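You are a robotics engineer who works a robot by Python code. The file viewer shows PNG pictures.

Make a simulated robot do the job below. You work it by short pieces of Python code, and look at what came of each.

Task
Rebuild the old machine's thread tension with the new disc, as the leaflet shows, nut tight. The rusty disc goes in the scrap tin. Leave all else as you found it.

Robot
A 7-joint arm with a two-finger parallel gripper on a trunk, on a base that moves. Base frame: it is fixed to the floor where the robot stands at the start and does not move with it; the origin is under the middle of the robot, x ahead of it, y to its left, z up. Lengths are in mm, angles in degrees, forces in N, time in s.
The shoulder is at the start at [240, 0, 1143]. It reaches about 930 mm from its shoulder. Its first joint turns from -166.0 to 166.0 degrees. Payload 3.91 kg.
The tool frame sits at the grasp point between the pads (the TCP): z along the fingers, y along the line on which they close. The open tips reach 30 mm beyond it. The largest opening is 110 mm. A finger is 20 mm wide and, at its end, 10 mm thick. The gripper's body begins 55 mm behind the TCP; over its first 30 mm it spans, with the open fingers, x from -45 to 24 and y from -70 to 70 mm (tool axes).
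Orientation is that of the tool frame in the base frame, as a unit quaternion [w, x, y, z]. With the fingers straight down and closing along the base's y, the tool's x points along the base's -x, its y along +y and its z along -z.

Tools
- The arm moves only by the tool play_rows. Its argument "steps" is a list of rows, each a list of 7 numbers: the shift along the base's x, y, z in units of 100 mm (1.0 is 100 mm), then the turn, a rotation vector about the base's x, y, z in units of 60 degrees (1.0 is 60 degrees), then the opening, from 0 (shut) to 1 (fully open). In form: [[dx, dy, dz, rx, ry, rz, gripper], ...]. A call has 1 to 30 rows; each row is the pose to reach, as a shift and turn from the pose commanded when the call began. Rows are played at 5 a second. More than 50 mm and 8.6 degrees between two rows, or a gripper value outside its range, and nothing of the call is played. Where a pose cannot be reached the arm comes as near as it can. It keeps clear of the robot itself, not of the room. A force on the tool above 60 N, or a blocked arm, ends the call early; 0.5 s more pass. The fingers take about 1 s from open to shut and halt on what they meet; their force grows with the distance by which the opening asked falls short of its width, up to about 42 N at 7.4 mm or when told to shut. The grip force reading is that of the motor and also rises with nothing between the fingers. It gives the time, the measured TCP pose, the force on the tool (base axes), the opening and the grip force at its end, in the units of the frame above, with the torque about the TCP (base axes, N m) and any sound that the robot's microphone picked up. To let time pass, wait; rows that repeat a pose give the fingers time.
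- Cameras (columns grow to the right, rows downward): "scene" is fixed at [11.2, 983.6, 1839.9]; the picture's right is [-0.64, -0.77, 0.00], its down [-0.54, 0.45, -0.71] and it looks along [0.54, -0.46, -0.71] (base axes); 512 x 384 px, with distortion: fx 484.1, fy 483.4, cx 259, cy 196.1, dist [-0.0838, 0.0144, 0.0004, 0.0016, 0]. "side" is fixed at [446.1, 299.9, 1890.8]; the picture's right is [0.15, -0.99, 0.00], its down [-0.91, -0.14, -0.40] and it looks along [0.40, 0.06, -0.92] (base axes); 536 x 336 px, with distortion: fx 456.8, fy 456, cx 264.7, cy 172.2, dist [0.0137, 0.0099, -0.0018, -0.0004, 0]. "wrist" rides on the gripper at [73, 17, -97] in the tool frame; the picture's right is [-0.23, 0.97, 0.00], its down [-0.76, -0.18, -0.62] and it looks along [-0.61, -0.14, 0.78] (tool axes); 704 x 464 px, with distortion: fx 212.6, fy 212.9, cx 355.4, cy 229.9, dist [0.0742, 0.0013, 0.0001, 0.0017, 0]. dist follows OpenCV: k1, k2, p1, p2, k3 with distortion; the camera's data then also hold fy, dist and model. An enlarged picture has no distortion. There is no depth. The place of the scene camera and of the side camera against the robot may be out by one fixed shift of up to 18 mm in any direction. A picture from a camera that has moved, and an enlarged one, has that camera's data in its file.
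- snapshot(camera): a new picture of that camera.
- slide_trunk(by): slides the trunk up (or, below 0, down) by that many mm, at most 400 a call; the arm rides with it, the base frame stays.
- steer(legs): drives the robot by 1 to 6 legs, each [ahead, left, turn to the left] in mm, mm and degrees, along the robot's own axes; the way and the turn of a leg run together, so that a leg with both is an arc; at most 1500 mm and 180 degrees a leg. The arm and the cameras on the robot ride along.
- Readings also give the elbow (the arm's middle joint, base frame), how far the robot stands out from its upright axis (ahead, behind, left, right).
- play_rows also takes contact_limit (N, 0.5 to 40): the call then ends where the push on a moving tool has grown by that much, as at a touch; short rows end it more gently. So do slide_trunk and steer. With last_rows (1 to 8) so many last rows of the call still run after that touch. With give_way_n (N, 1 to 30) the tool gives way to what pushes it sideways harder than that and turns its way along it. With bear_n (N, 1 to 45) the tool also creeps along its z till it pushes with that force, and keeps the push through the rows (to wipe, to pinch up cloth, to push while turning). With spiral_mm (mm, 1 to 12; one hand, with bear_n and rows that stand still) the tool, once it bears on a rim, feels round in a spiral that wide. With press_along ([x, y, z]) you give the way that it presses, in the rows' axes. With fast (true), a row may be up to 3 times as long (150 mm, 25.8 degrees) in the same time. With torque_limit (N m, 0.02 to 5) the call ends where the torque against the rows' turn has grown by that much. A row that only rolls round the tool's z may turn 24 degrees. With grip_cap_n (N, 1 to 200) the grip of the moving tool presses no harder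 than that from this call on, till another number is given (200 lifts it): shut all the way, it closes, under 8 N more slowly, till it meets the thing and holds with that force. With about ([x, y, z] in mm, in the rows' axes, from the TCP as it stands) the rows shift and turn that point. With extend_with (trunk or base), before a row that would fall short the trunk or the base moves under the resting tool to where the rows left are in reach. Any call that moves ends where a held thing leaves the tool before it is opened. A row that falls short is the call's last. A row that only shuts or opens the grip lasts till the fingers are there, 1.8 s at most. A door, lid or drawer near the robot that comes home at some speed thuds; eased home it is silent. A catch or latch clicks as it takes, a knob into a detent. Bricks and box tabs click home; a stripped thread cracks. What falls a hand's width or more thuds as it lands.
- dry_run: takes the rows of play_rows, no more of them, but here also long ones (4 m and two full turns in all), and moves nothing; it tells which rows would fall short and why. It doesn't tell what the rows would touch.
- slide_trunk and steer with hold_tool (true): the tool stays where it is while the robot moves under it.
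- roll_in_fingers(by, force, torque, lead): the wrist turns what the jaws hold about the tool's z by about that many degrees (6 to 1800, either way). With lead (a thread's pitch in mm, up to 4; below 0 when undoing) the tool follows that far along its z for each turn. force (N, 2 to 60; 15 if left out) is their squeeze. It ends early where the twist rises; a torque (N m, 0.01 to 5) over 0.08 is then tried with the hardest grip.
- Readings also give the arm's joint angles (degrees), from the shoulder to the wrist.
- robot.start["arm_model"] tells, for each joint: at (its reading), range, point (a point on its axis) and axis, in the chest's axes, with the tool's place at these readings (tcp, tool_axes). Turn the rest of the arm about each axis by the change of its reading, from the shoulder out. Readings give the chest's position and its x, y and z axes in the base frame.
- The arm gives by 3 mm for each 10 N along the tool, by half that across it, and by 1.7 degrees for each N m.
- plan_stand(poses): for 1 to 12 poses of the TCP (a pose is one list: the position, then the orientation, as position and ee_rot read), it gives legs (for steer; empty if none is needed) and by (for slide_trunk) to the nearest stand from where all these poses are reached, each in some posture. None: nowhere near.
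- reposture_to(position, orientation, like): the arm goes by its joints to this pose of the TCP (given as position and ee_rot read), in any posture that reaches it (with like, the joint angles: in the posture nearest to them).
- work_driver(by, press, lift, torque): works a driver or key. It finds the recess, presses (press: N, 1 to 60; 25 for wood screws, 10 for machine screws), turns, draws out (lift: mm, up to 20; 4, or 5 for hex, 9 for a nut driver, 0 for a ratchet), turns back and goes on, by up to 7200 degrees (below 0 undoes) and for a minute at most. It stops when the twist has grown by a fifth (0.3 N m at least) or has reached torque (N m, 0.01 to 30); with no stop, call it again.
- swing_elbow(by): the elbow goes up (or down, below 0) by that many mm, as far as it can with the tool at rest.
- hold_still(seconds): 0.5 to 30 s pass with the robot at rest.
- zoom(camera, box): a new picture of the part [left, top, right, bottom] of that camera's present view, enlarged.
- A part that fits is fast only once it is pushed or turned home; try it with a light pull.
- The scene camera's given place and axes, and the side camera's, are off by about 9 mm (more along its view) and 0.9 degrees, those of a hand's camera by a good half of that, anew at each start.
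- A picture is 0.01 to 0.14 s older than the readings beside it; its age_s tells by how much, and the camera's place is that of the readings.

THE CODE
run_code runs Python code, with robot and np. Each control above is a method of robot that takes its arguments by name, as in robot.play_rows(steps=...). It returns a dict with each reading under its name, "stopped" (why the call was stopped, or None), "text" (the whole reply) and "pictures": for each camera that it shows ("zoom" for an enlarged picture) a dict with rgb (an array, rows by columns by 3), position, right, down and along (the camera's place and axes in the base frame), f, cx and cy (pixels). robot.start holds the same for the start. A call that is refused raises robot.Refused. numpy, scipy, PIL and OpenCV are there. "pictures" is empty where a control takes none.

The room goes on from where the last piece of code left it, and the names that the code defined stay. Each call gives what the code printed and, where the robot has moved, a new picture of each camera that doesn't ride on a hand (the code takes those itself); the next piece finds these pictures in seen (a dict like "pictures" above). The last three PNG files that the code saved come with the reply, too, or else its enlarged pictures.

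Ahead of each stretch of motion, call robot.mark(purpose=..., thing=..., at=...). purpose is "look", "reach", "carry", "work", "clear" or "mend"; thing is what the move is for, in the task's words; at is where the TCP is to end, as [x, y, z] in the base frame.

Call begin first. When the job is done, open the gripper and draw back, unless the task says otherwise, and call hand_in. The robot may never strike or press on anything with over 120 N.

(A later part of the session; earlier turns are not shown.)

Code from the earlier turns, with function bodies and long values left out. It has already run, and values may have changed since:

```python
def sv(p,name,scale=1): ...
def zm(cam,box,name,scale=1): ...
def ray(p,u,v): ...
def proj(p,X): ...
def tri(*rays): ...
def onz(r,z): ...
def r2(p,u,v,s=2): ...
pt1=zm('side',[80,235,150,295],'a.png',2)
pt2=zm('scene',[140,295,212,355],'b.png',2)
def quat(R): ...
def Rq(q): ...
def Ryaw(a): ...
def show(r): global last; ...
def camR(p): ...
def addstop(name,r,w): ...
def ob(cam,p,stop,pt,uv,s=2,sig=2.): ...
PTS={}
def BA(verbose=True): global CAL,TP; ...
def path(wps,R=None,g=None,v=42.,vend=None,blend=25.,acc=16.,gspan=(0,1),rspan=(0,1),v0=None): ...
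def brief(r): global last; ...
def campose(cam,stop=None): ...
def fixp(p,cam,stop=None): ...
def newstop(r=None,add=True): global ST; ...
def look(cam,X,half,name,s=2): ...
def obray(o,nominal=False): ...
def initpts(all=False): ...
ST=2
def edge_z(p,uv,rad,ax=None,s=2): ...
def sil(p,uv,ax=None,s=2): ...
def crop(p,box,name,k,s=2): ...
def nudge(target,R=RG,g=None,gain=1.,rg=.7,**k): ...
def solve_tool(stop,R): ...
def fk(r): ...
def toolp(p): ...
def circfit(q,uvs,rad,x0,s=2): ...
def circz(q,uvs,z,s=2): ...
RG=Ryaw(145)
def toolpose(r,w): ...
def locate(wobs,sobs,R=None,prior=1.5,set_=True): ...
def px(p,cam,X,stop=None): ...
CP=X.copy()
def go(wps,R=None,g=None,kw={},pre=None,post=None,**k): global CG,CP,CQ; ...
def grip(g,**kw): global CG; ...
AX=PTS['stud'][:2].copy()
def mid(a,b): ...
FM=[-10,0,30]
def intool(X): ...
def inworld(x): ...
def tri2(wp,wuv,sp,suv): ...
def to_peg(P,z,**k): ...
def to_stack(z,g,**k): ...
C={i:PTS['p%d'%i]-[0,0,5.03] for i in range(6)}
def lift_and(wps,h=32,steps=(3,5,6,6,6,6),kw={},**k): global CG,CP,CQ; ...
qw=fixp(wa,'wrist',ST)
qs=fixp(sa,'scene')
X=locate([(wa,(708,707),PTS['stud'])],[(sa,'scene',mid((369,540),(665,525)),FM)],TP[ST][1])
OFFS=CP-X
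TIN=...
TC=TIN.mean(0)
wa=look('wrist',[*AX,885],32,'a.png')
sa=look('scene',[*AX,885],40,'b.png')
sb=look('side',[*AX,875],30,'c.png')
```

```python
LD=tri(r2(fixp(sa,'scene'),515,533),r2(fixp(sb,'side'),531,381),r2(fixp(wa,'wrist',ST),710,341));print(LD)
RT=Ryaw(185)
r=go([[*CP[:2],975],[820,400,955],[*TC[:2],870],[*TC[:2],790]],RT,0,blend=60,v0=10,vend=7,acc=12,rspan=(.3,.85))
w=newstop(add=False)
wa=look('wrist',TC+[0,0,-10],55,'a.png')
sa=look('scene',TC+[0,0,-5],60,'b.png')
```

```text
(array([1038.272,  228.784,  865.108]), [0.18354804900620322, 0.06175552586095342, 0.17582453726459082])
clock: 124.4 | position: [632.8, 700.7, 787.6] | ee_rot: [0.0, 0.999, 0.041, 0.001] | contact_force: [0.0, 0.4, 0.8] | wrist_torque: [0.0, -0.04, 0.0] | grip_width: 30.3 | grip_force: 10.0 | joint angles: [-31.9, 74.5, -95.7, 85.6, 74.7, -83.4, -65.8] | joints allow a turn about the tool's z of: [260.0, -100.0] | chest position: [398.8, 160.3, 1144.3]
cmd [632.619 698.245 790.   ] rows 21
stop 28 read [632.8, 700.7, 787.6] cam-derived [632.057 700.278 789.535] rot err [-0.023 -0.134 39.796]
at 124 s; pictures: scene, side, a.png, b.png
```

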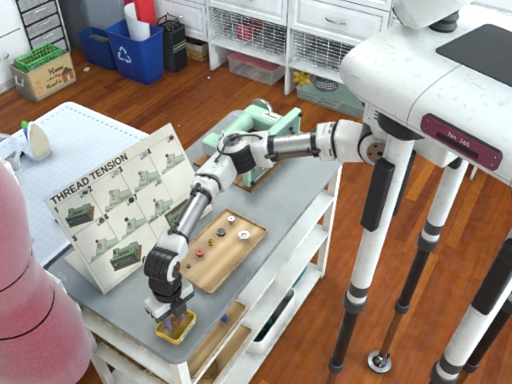

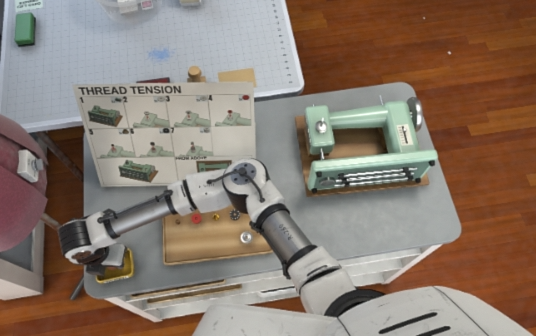

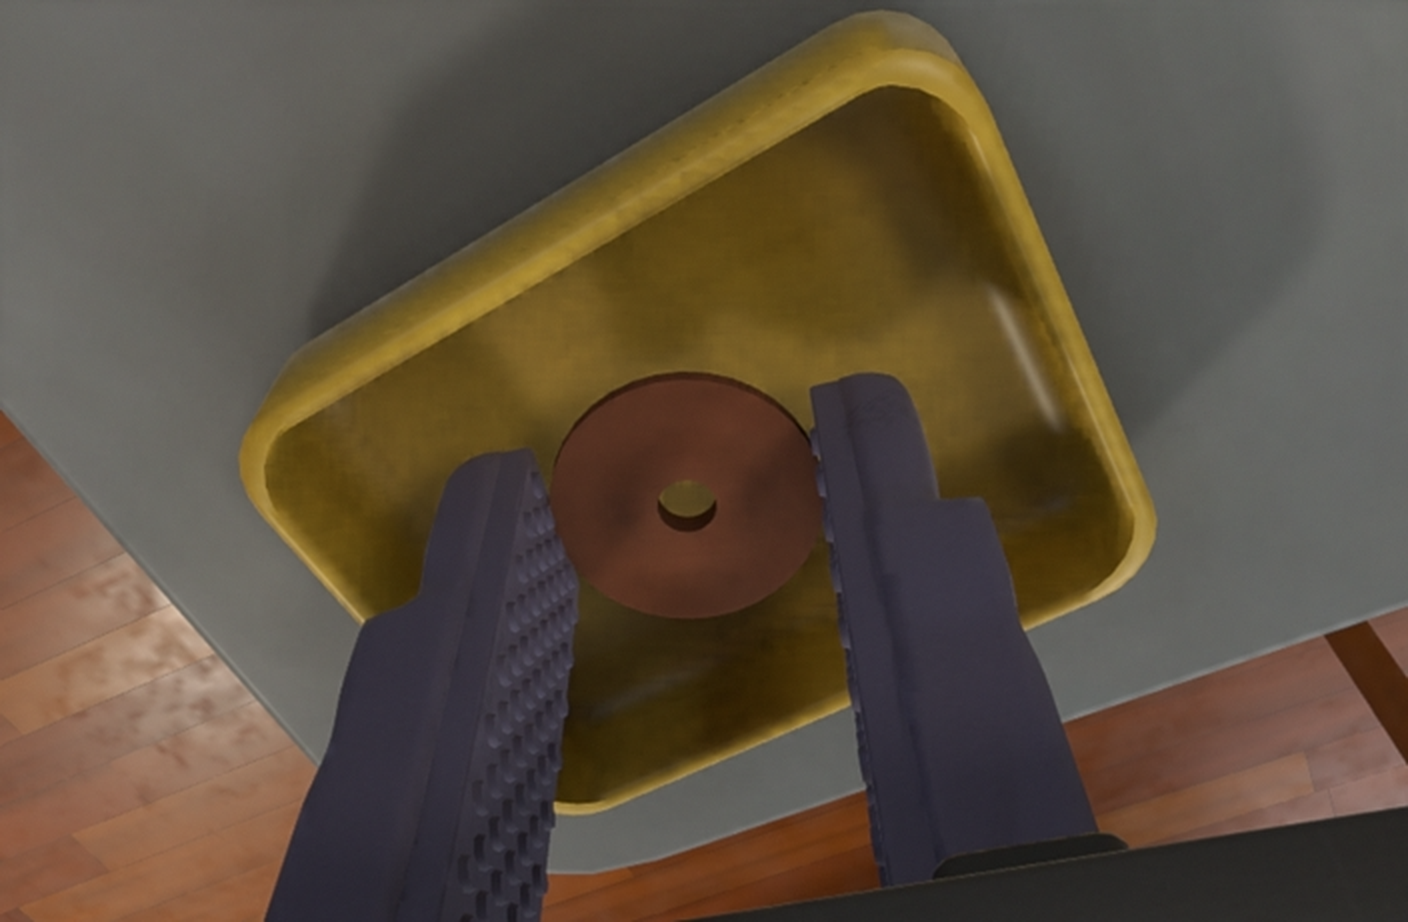

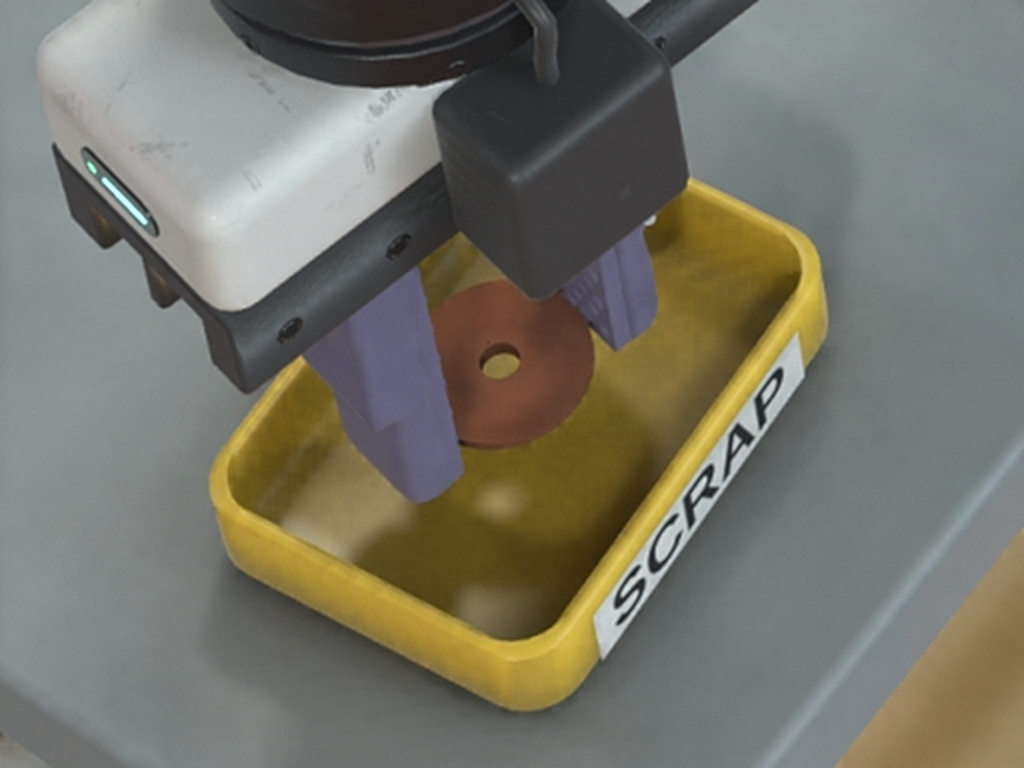

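```python
r=go([CP+[0,0,-14.5]],None,0,v=5,acc=2,v0=5,vend=2,kw=dict(contact_limit=3))
robot.mark(purpose='clear',thing='rusty disc',at=list(CP))
grip(39)
robot.mark(purpose='reach',thing='new disc',at=[*C[0][:2],784.5])
a=C[0][:2]+[.5,-.6]
r=go([[*CP[:2],845],[*a,845],[*a,784.8]],RG,41,blend=40,v0=8,vend=6,acc=12,rspan=(.12,.8),gspan=(.2,.5))
w=newstop(add=False)
wa=look('wrist',C[0]+[0,0,4],26,'a.png')
sa=look('scene',C[0]+[0,0,8],34,'b.png')
sb=look('scene',TC+[0,0,-5],60,'c.png')
```

```text
clock: 125.6 | position: [632.5, 699.4, 775.7] | ee_rot: [0.0, 0.999, 0.041, 0.001] | contact_force: [0.4, -0.1, -0.5] | wrist_torque: [0.02, 0.0, -0.01] | grip_width: 30.3 | grip_force: 10.4 | joint angles: [-31.9, 73.3, -96.4, 84.8, 73.7, -82.4, -66.2] | joints allow a turn about the tool's z of: [270.0, -100.0] | chest position: [398.7, 160.2, 1144.3]
cmd [632.619 698.245 775.5  ] rows 4
clock: 126.2 | position: [633.3, 698.2, 777.4] | ee_rot: [0.0, 0.999, 0.041, 0.001] | contact_force: [-0.4, 0.9, 0.4] | mean force: [-0.02, 0.02, 0.39] | wrist_torque: [-0.01, -0.02, -0.01] | grip_width: 39.3 | grip_force: 0.0 | joint angles: [-31.9, 73.4, -96.4, 84.9, 73.7, -82.5, -66.1] | joints allow a turn about the tool's z of: [270.0, -100.0] | chest position: [398.7, 160.3, 1144.3]
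clock: 129.4 | position: [747.6, 380.5, 783.3] | ee_rot: [0.0, 0.954, -0.301, 0.001] | contact_force: [-0.3, -0.3, -0.1] | wrist_torque: [-0.01, 0.0, 0.0] | grip_width: 39.3 | grip_force: 0.1 | joint angles: [27.6, 74.2, -110.8, 130.0, 64.5, -85.1, -38.7] | joints allow a turn about the tool's z of: [230.0, -140.0] | chest position: [398.8, 160.3, 1144.8]
cmd [748.084 381.001 784.8  ] rows 14
stop 29 read [747.6, 380.5, 783.3] cam-derived [748.081 382.279 784.766] rot err [-0.051 -0.096  0.035]
at 129 s; pictures: scene, side, a.png, b.png, c.png
```

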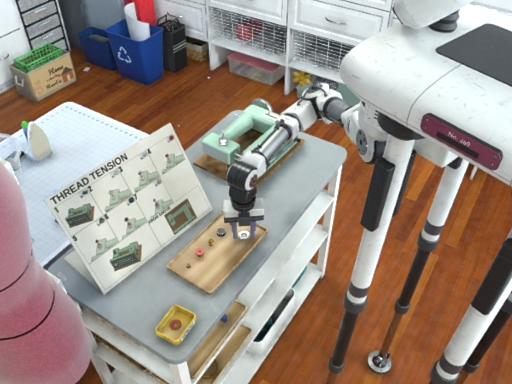

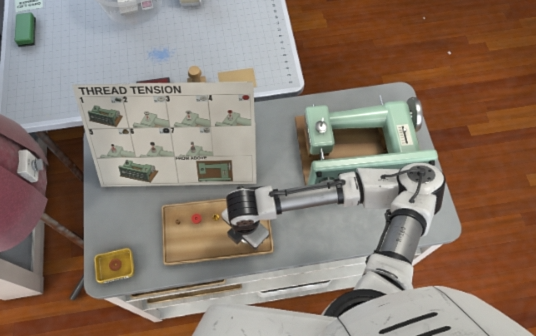

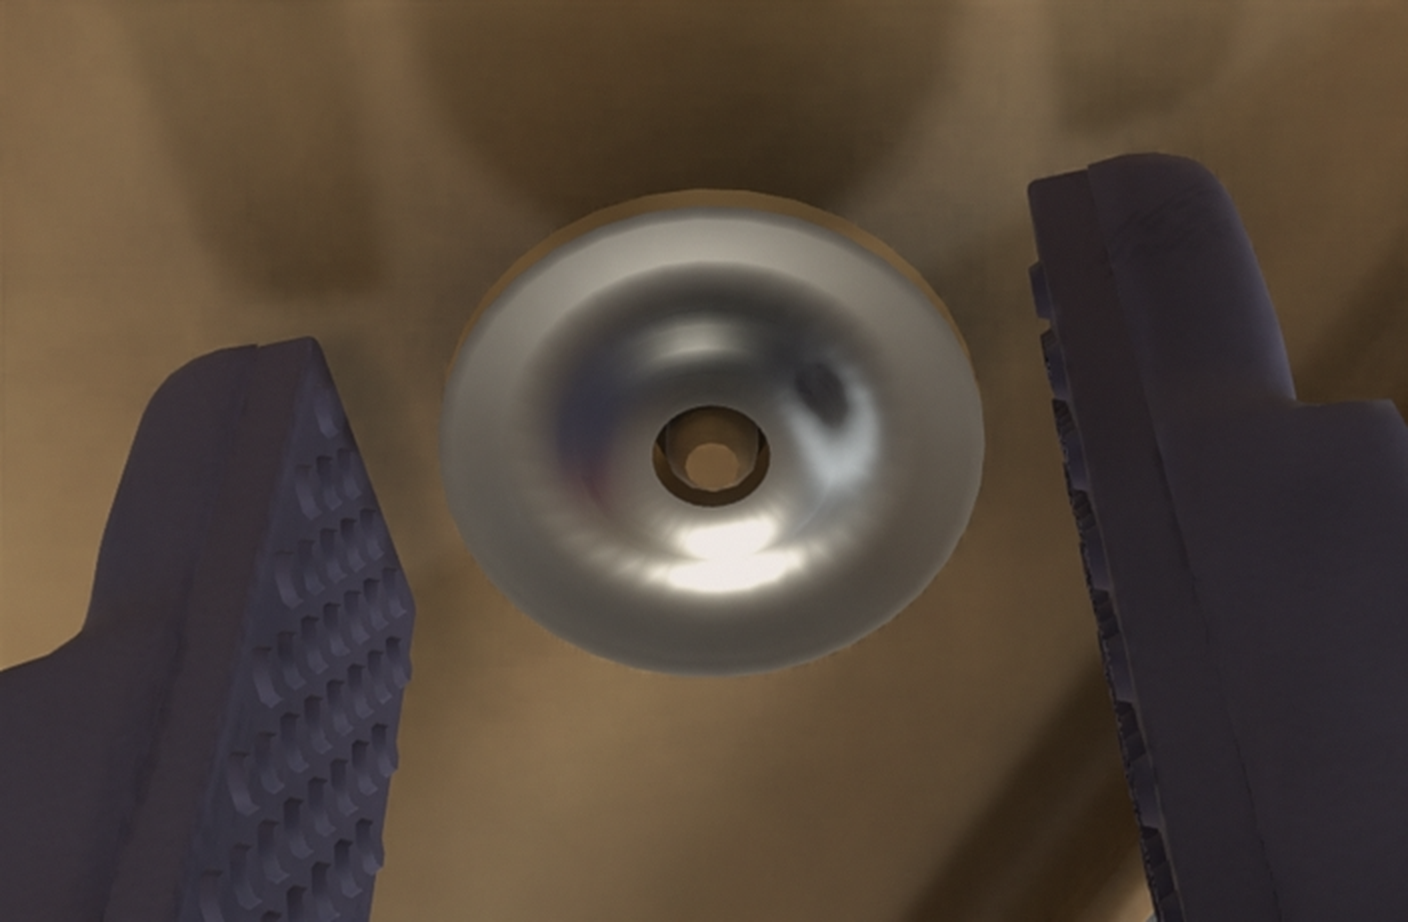

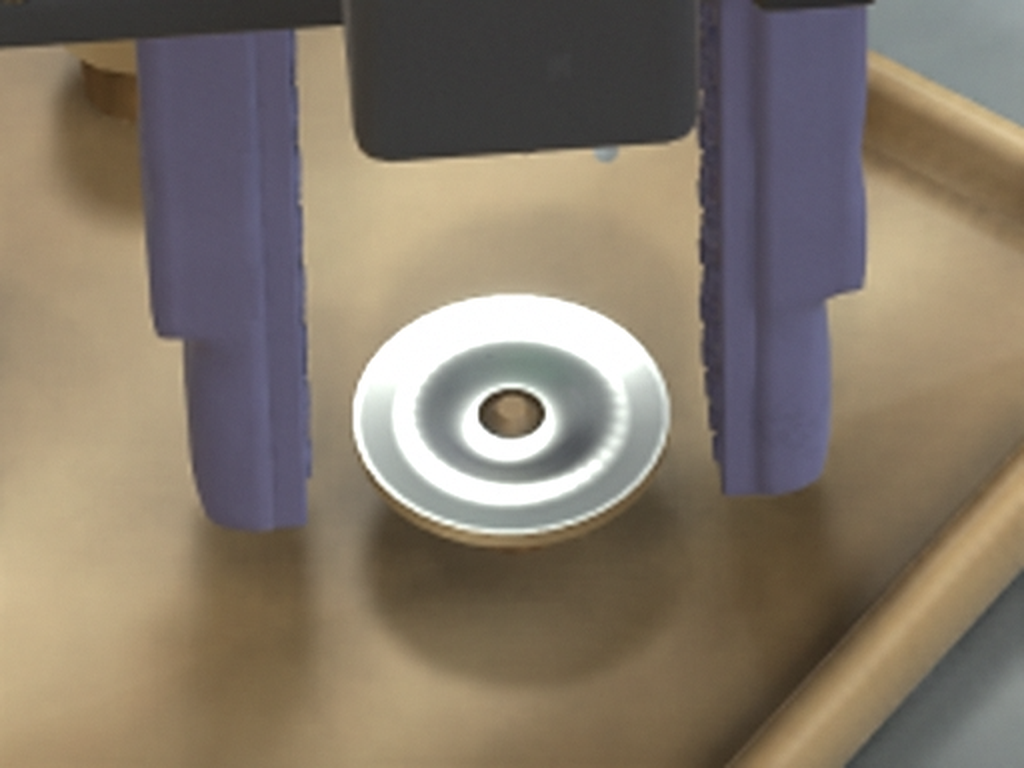

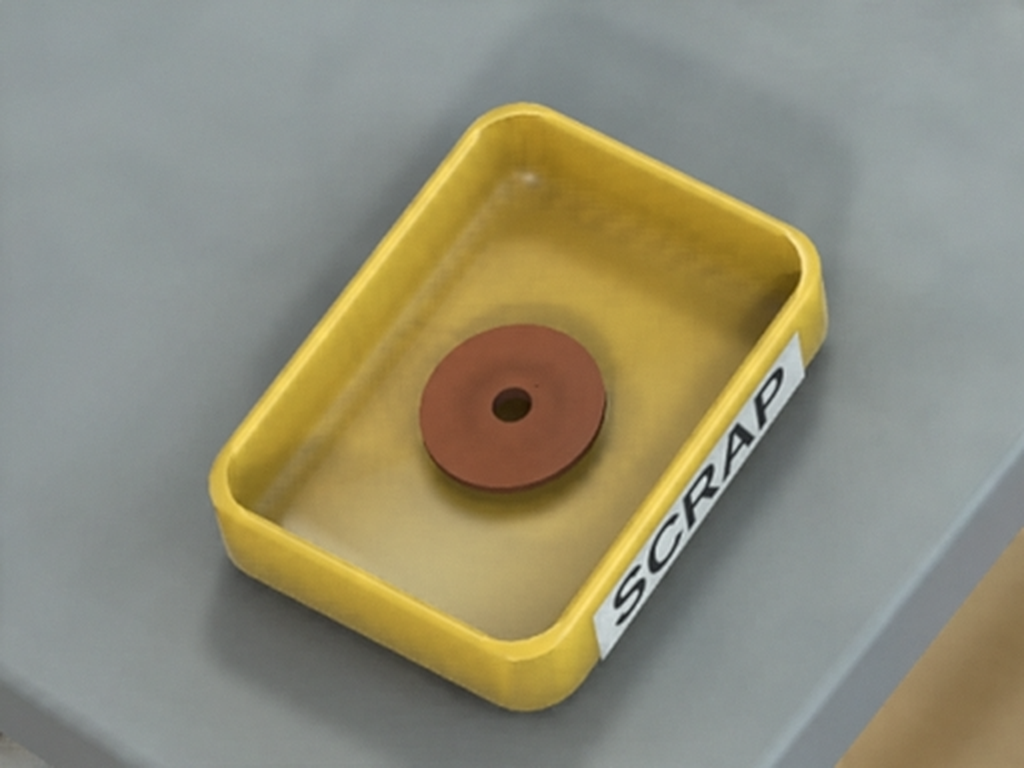

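```python
X=locate([(wa,(711,466),PTS['p0'])],[(sa,'scene',mid((306,525),(724,496)),FM)],TP[ST][1])
D=tri2(wa,(711,456),sa,(511,413));t=intool(D[0]);print(D,t,tri2(wa,(711,466),sa,(511,406)))
if abs(t[0])<1 and abs(t[1])<.5 and 25.7<t[2]<27.3:
    grip(0,grip_cap_n=15)
    w=newstop(add=False)
    wa=look('wrist',C[0]+[0,0,4],26,'a.png')
    sa=look('scene',C[0]+[0,0,8],34,'b.png')
```

```text
located [748.464 381.487 784.42 ] [0.2 0.2] reading [747.944 381.382 783.825] cmd [748.084 381.001 784.8  ]
(array([747.828, 381.664, 758.226]), [0.030982388761036383, 0.03098238876096488]) [-0.673  0.226 26.192] (array([747.813, 381.667, 759.277]), [0.020711731968799635, 0.020711731968641994])
clock: 130.8 | position: [747.6, 380.6, 783.3] | ee_rot: [0.0, 0.954, -0.301, 0.001] | contact_force: [0.0, 0.0, 0.1] | mean force: [0.12, -0.05, -0.02] | wrist_torque: [0.02, -0.01, 0.03] | grip_width: 29.8 | grip_force: 13.0 | joint angles: [27.6, 74.2, -110.8, 130.0, 64.5, -85.1, -38.7] | joints allow a turn about the tool's z of: [230.0, -140.0] | chest position: [398.7, 160.3, 1144.8]
stop 30 read [747.6, 380.6, 783.3] cam-derived [748.084 382.282 784.866] rot err [-0.049 -0.099  0.037]
at 131 s; pictures: scene, side, a.png, b.png
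```

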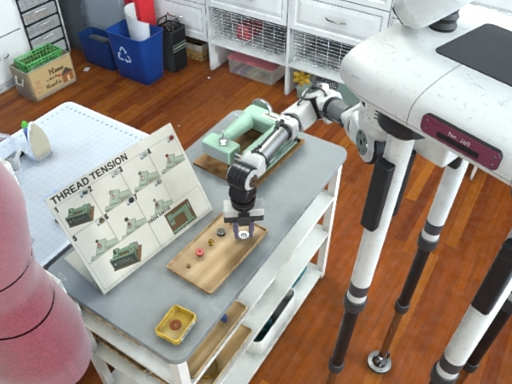

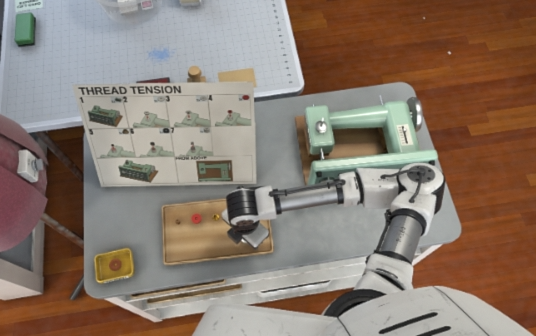

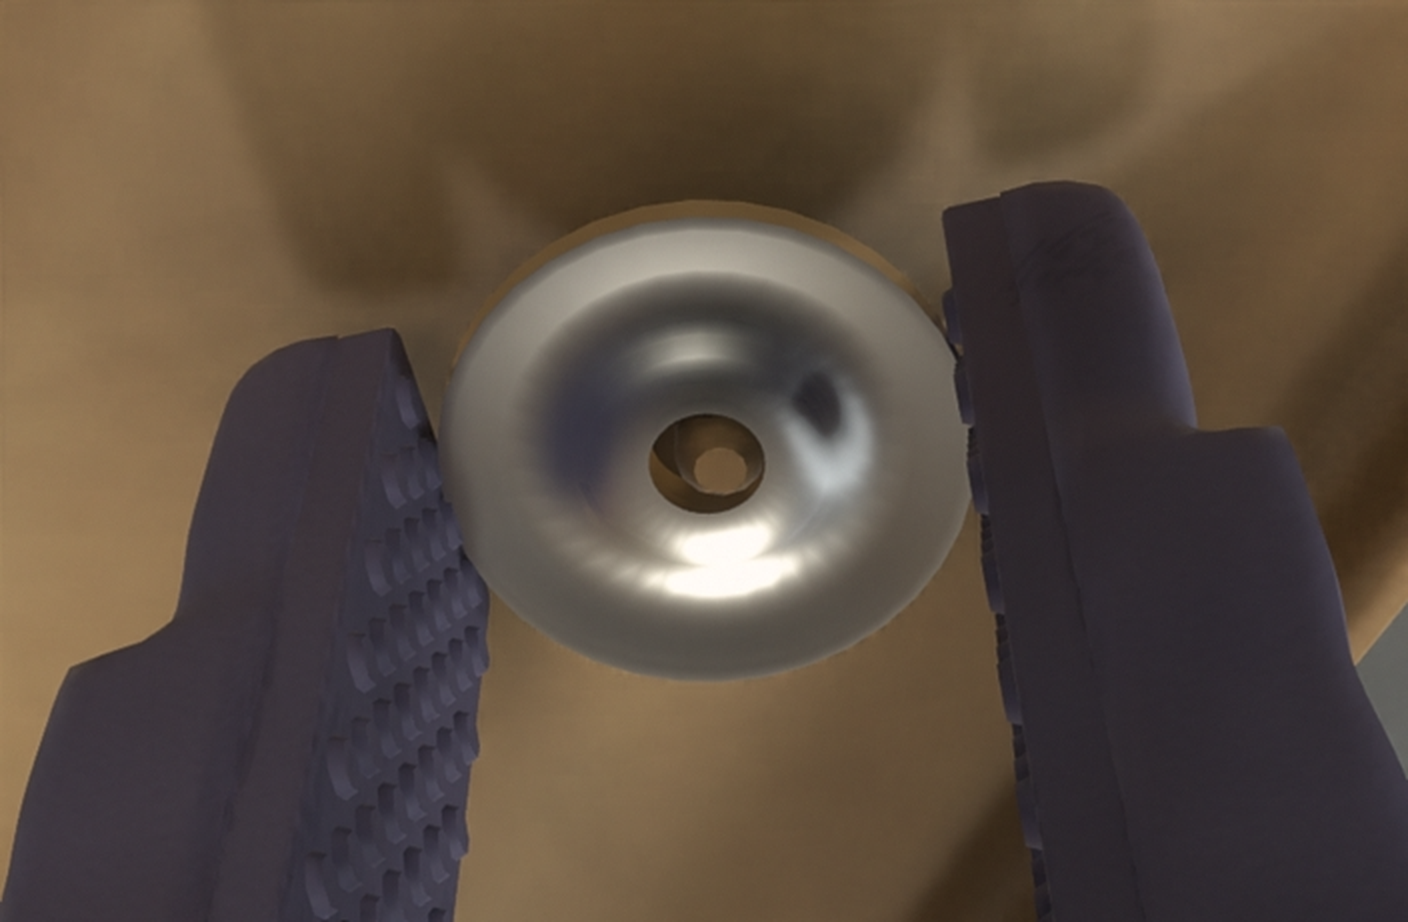

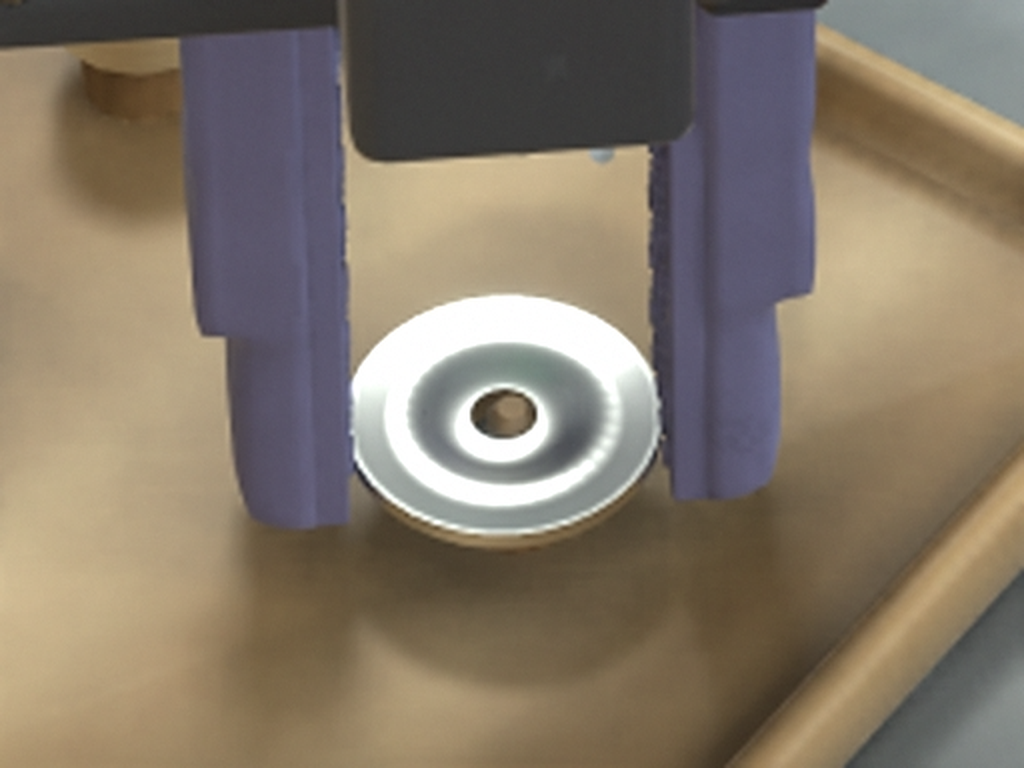

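```python
robot.mark(purpose='carry',thing='new disc',at=[*AX,895.5])
def carry_to_stack(z,toff,**k):
    a=AX+OFFS[:2]-RG.apply([toff[0],toff[1],0])[:2]
    return go([[*CP[:2],850],[CP[0]+40,CP[1]-26,965],[*a,985],[*a,z+OFFS[2]]],RG,0,blend=40,v0=4,vend=4,acc=11,**k)
OFFS=np.array([.3,-1.1,-.3])
r=carry_to_stack(933.5,(-.7,0))
w=newstop(add=False)
wa=look('wrist',[*AX,885],28,'a.png')
sa=look('scene',[*AX,890],36,'b.png')
sb=look('side',[*AX,890],26,'c.png')
```

```text
clock: 134.7 | position: [1039.5, 226.4, 933.8] | ee_rot: [0.001, 0.954, -0.301, 0.002] | contact_force: [0.0, -0.8, 0.5] | wrist_torque: [0.0, 0.02, -0.01] | grip_width: 29.8 | grip_force: 12.1 | joint angles: [39.3, 84.6, -85.9, 93.6, 84.8, -94.4, -91.3] | joints allow a turn about the tool's z of: [270.0, -80.0] | chest position: [398.7, 160.3, 1144.6]
cmd [1039.433  227.315  933.2  ] rows 17
stop 31 read [1039.5, 226.4, 933.8] cam-derived [1040.497  228.391  933.165] rot err [-0.044 -0.106  0.036]
at 135 s; pictures: scene, side, a.png, b.png, c.png
```

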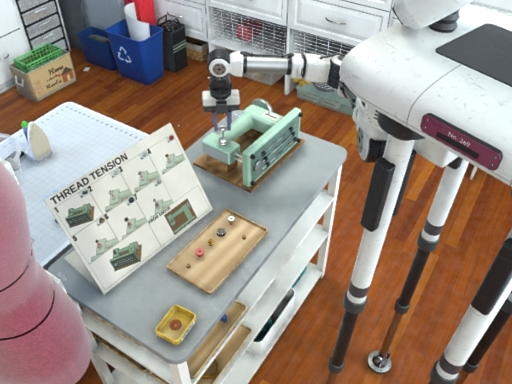

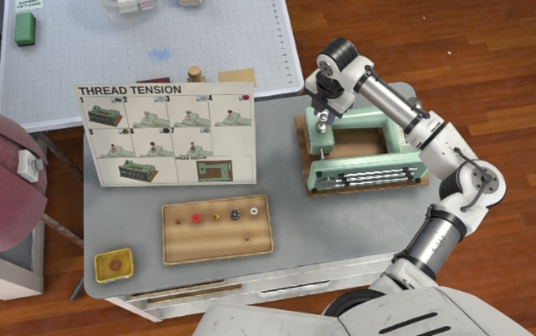

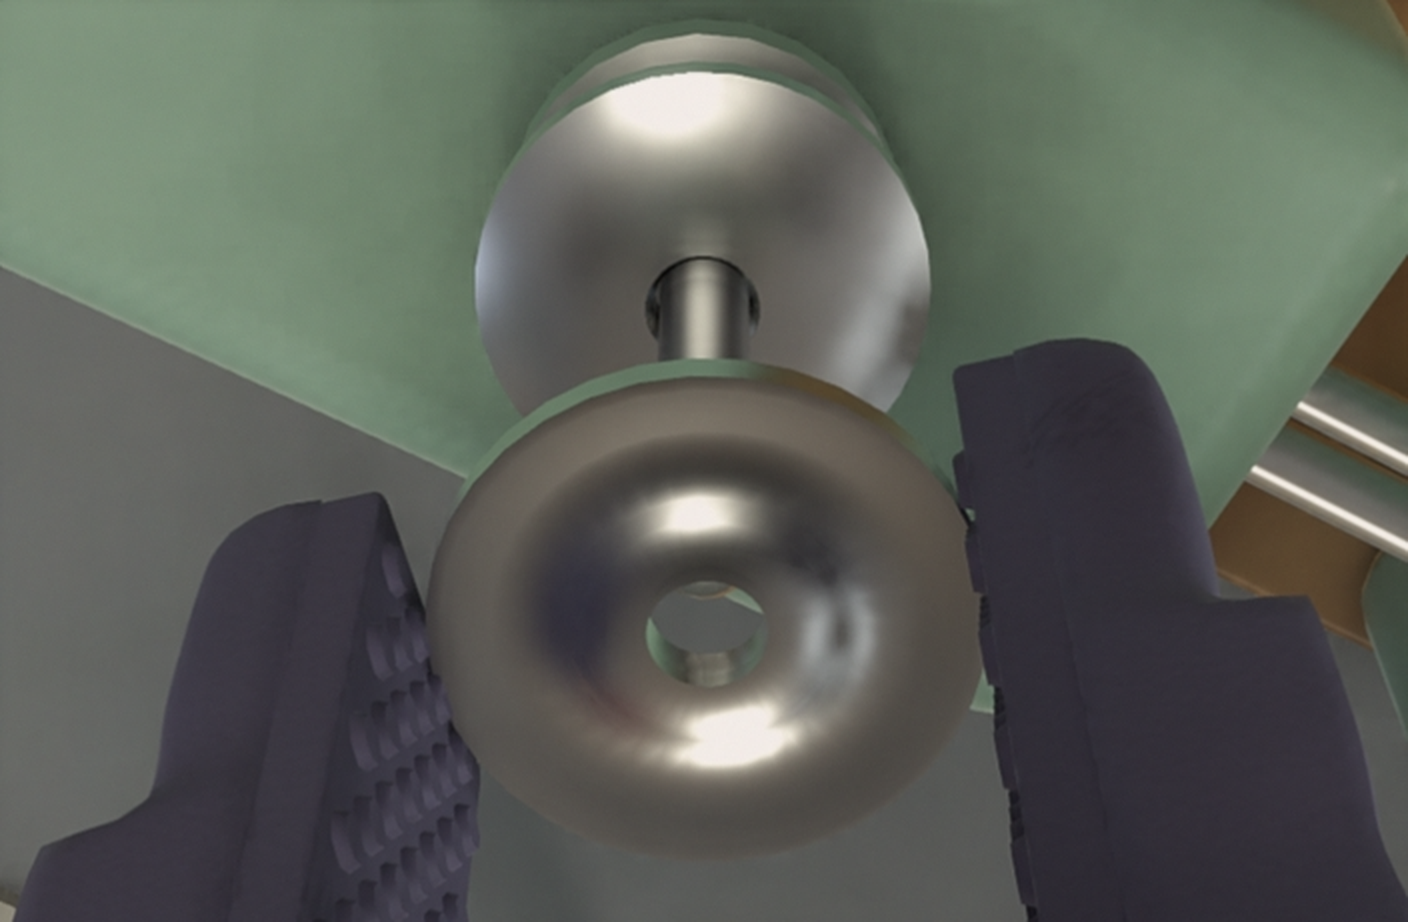

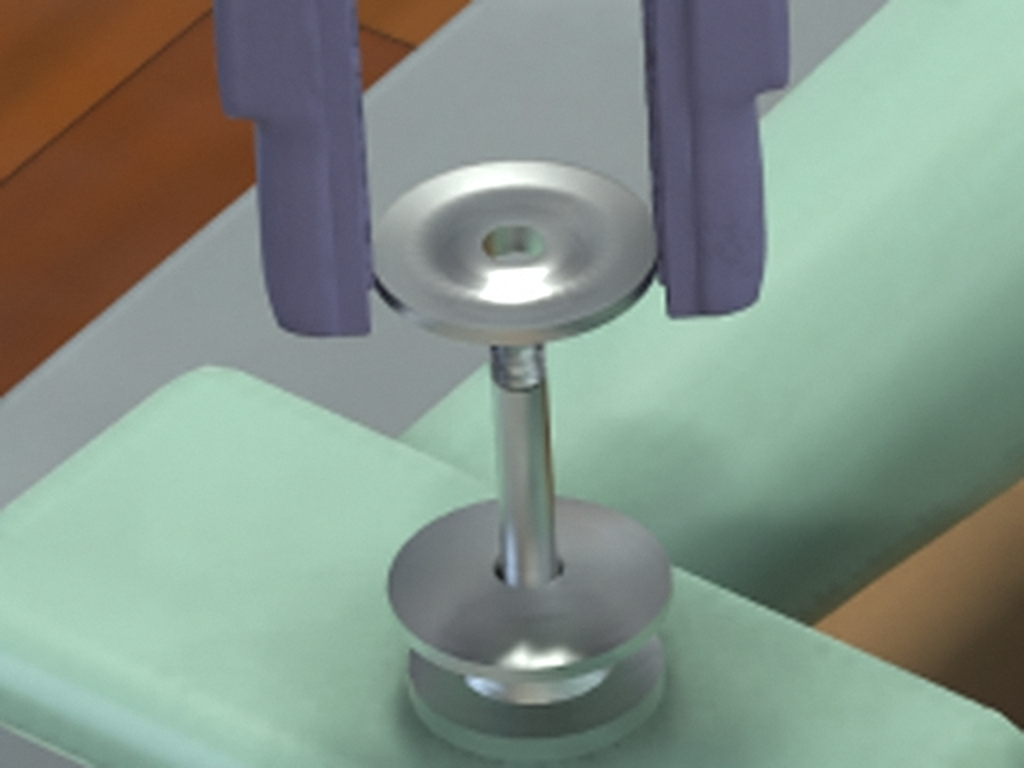

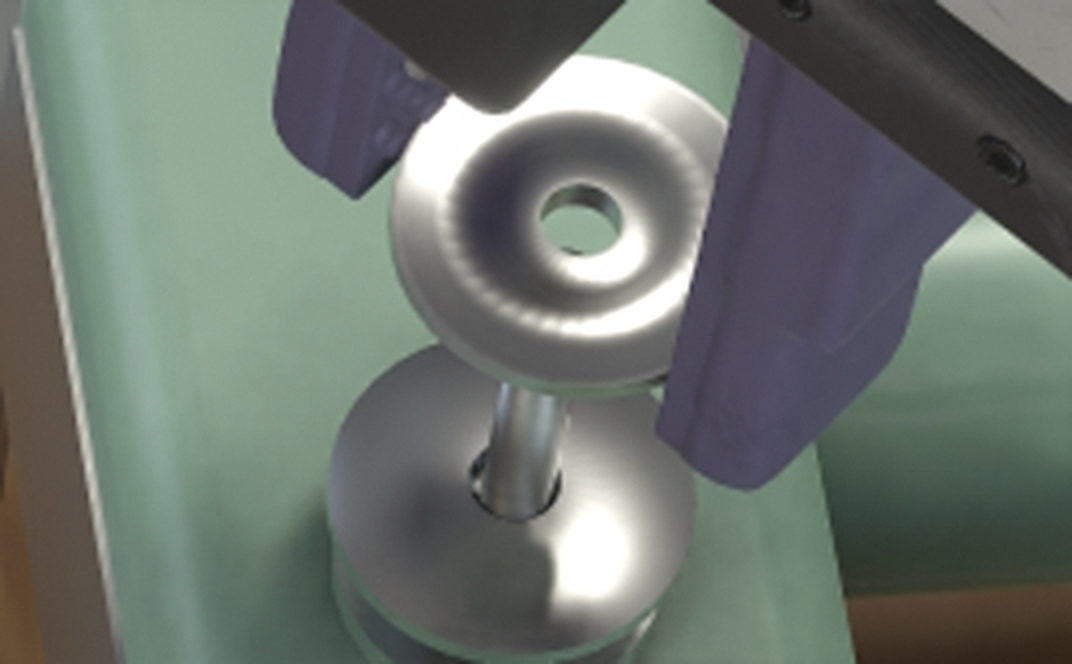

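```python
LD=tri(r2(fixp(sa,'scene'),529,567),r2(fixp(sb,'side'),516,481));print(LD)
LDP=np.array([*AX,865.1]);print(px(sa,'scene',LDP),px(sb,'side',LDP))
far=PTS['stud']+2.1*np.array([np.cos(np.radians(132)),np.sin(np.radians(132)),0])
X=locate([(wa,(703,307),LDP),(wa,(706,596),far)],[(sa,'scene',mid((371,334),(668,319)),FM),(sb,'side',mid((358,201),(654,434)),FM)],TP[ST][1])
def tri3(wp,wuv,sp,suv,dp,duv): return tri(r2(fixp(wp,'wrist',ST),*wuv),r2(fixp(sp,'scene'),*suv),r2(fixp(dp,'side'),*duv))
D=tri3(wa,(707,634),sa,(513,243),sb,(581,219));print(D,intool(D[0]),PTS['stud']-D[0])
qs=fixp(sa,'scene');print(circz(qs,[(372,248),(657,238),(513,160),(516,329)],D[0][2]))
qw=fixp(wa,'wrist',ST);print([np.linalg.norm(onz(r2(qw,*uv),D[0][2])-D[0]) for uv in [(705,377),(708,862),(427,615),(707,581),(707,686),(646,632),(768,632)]])
```

```text
(array([1038.616,  228.668,  864.707]), [0.10541748682443994, 0.10541748682433871])
[[528.933 565.331]] [[514.204 477.918]]
located [1039.159  227.964  933.733] [0.03 0.23 0.08 0.24] reading [1039.607  227.741  933.26 ] cmd [1039.433  227.315  933.2  ]
(array([1038.656,  228.379,  907.695]), [0.07697657203842412, 0.07014237373795133, 0.09463089107029223]) [-0.702 -0.04  26.036] [-0.097  0.438 -8.181]
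(array([1038.521,  228.289,   15.198]), np.float64(0.009104796194571973))
[np.float64(15.364201482226536), np.float64(15.361691400205935), np.float64(15.241376454212729), np.float64(3.389726668575989), np.float64(3.2862296626639758), np.float64(3.2879608896898445), np.float64(3.3912325964470615)]
at 135 s; pictures: none, as the robot has not moved
```

```python
a=CP[:2]+[-.05,.35]
r=go([[*a,CP[2]-3],[*a,CP[2]-38.3]],None,0,v=4,acc=.6,v0=2,vend=1.5,blend=1,kw=dict(contact_limit=5))
w=newstop(add=False)
wa=look('wrist',[*AX,880],28,'a.png')
sa=look('scene',[*AX,885],36,'b.png')
```

```text
clock: 137.6 | position: [1039.5, 227.0, 895.4] | ee_rot: [0.0, 0.954, -0.301, 0.001] | contact_force: [1.3, 0.2, 1.7] | wrist_torque: [0.03, -0.02, -0.01] | grip_width: 29.8 | grip_force: 12.5 | joint angles: [39.5, 81.9, -89.0, 93.3, 81.9, -91.3, -91.6] | joints allow a turn about the tool's z of: [270.0, -80.0] | chest position: [400.1, 159.1, 1144.8]
cmd [1039.383  227.665  894.9  ] rows 13
stop 32 read [1039.5, 227.0, 895.4] cam-derived [1038.379  228.233  895.598] rot err [-0.003 -0.113  0.067]
at 138 s; pictures: scene, side, a.png, b.png
```

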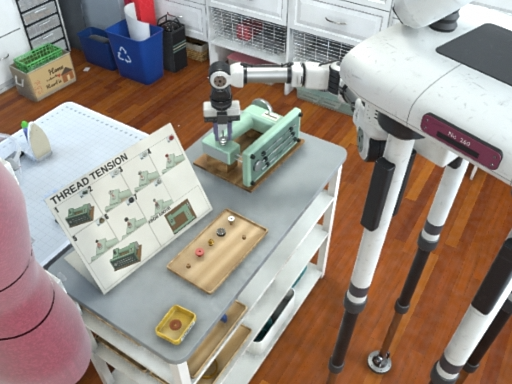

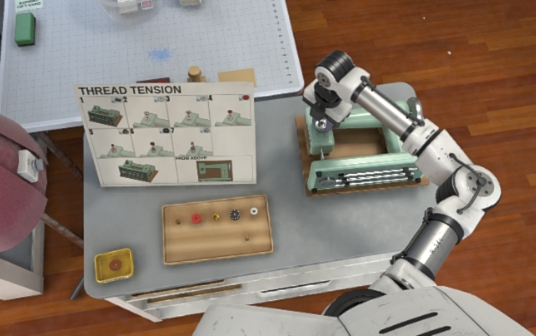

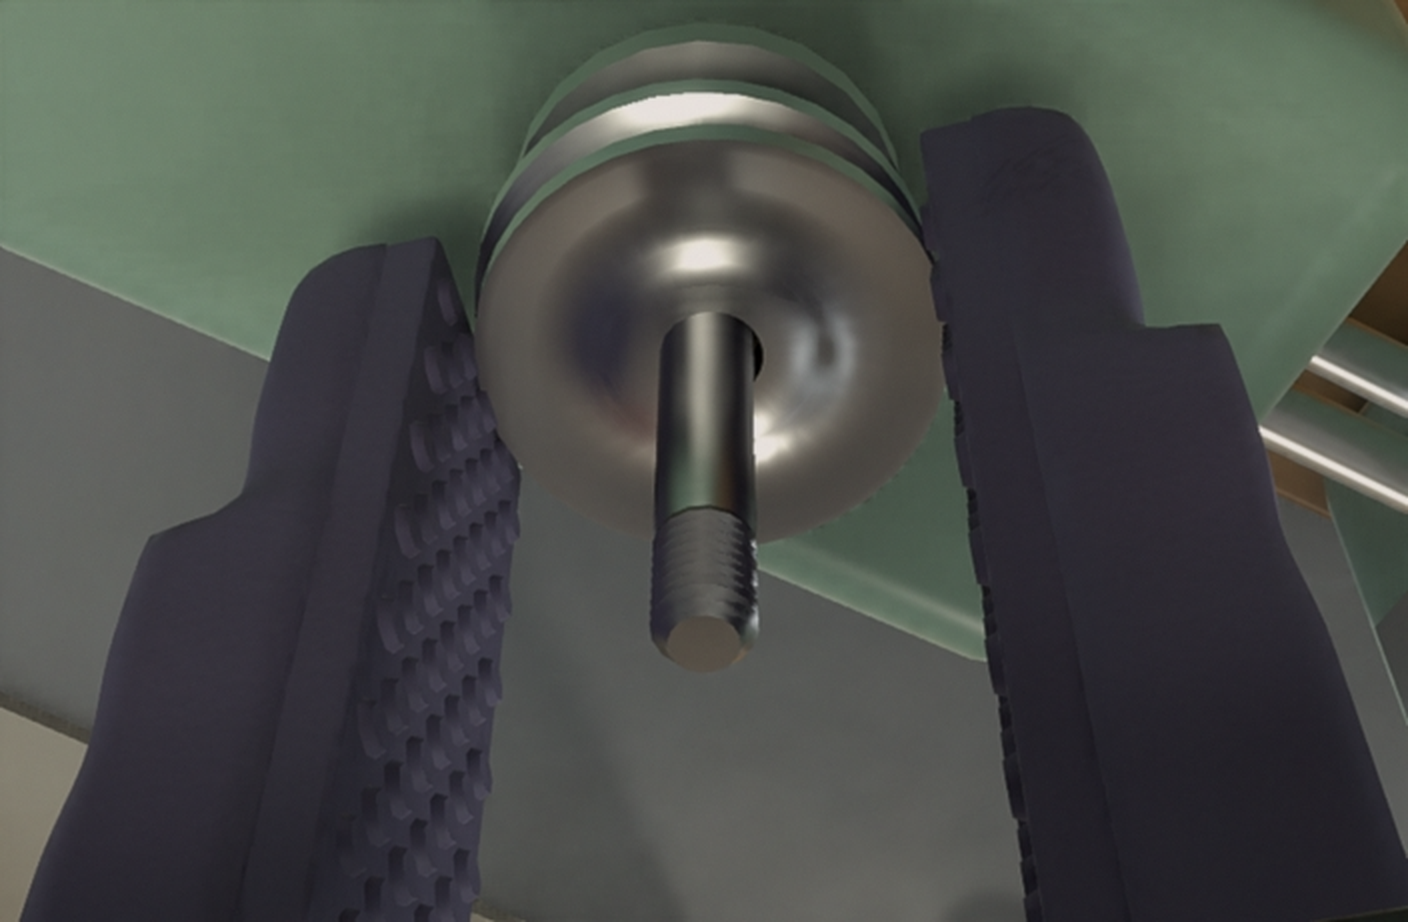

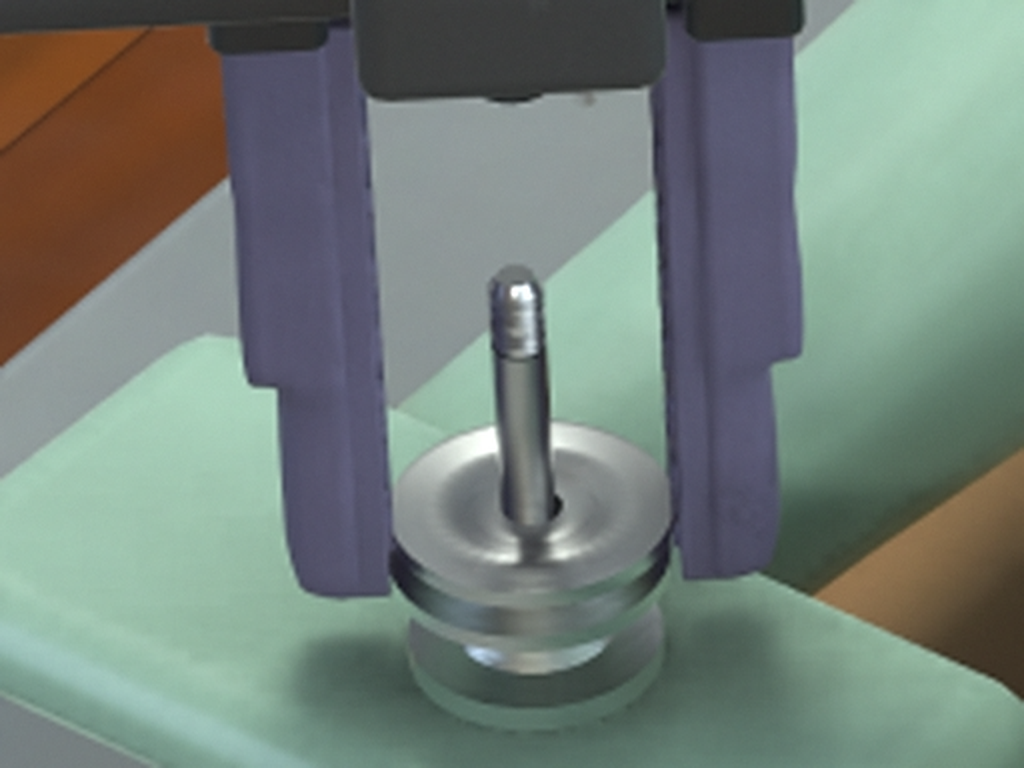

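```python
X=locate([(wa,(704,644),PTS['stud'])],[(sa,'scene',mid((389,595),(685,580)),FM)],TP[ST][1])
print(tri2(wa,(712,358),sa,(532,508)))
robot.mark(purpose='clear',thing='new disc',at=list(X))
grip(39)
robot.mark(purpose='reach',thing='red washer',at=[778.5,518.7,787.6])
def fetch(T,g,off):
    T=np.array(T)+off
    return go([[*CP[:2],975],[T[0]+40,T[1]-26,955],[*T[:2],860],T],RG,g,blend=35,v0=10,vend=6,acc=14,gspan=(.2,.6))
r=fetch([778.5,518.7,787.6],36,[.2,-1.1,0])
w=newstop(add=False)
wa=look('wrist',C[4]+[0,0,6],26,'a.png')
sa=look('scene',C[4]+[0,0,12],34,'b.png')
sb=look('scene',[*AX,878],28,'c.png')
```

```text
located [1038.514  228.345  895.33 ] [0.05 0.05] reading [1039.273  227.61   894.997] cmd [1039.383  227.665  894.9  ]
(array([1037.853,  228.8  ,  869.13 ]), [0.07461456872207506, 0.07461456872214564])
clock: 138.1 | position: [1038.2, 228.1, 893.6] | ee_rot: [0.0, 0.954, -0.301, 0.001] | contact_force: [0.6, -0.5, -0.5] | mean force: [0.41, -0.04, 1.93] | wrist_torque: [-0.01, 0.01, 0.03] | grip_width: 38.9 | grip_force: 0.1 | joint angles: [39.5, 81.8, -89.1, 93.3, 81.8, -91.2, -91.6] | joints allow a turn about the tool's z of: [270.0, -80.0] | chest position: [400.4, 159.2, 1144.7]
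clock: 142.0 | position: [778.8, 517.3, 787.4] | ee_rot: [0.0, 0.954, -0.301, 0.002] | contact_force: [-0.1, -0.2, -0.8] | wrist_torque: [0.02, -0.04, 0.02] | grip_width: 36.4 | grip_force: 0.1 | joint angles: [4.6, 74.4, -102.0, 108.2, 71.2, -83.9, -38.9] | joints allow a turn about the tool's z of: [230.0, -130.0] | chest position: [398.5, 160.2, 1145.3]
cmd [778.7 517.6 787.6] rows 17
stop 33 read [778.8, 517.3, 787.4] cam-derived [778.512 516.969 788.051] rot err [-0.005 -0.166  0.023]
at 142 s; pictures: scene, side, a.png, b.png, c.png
```

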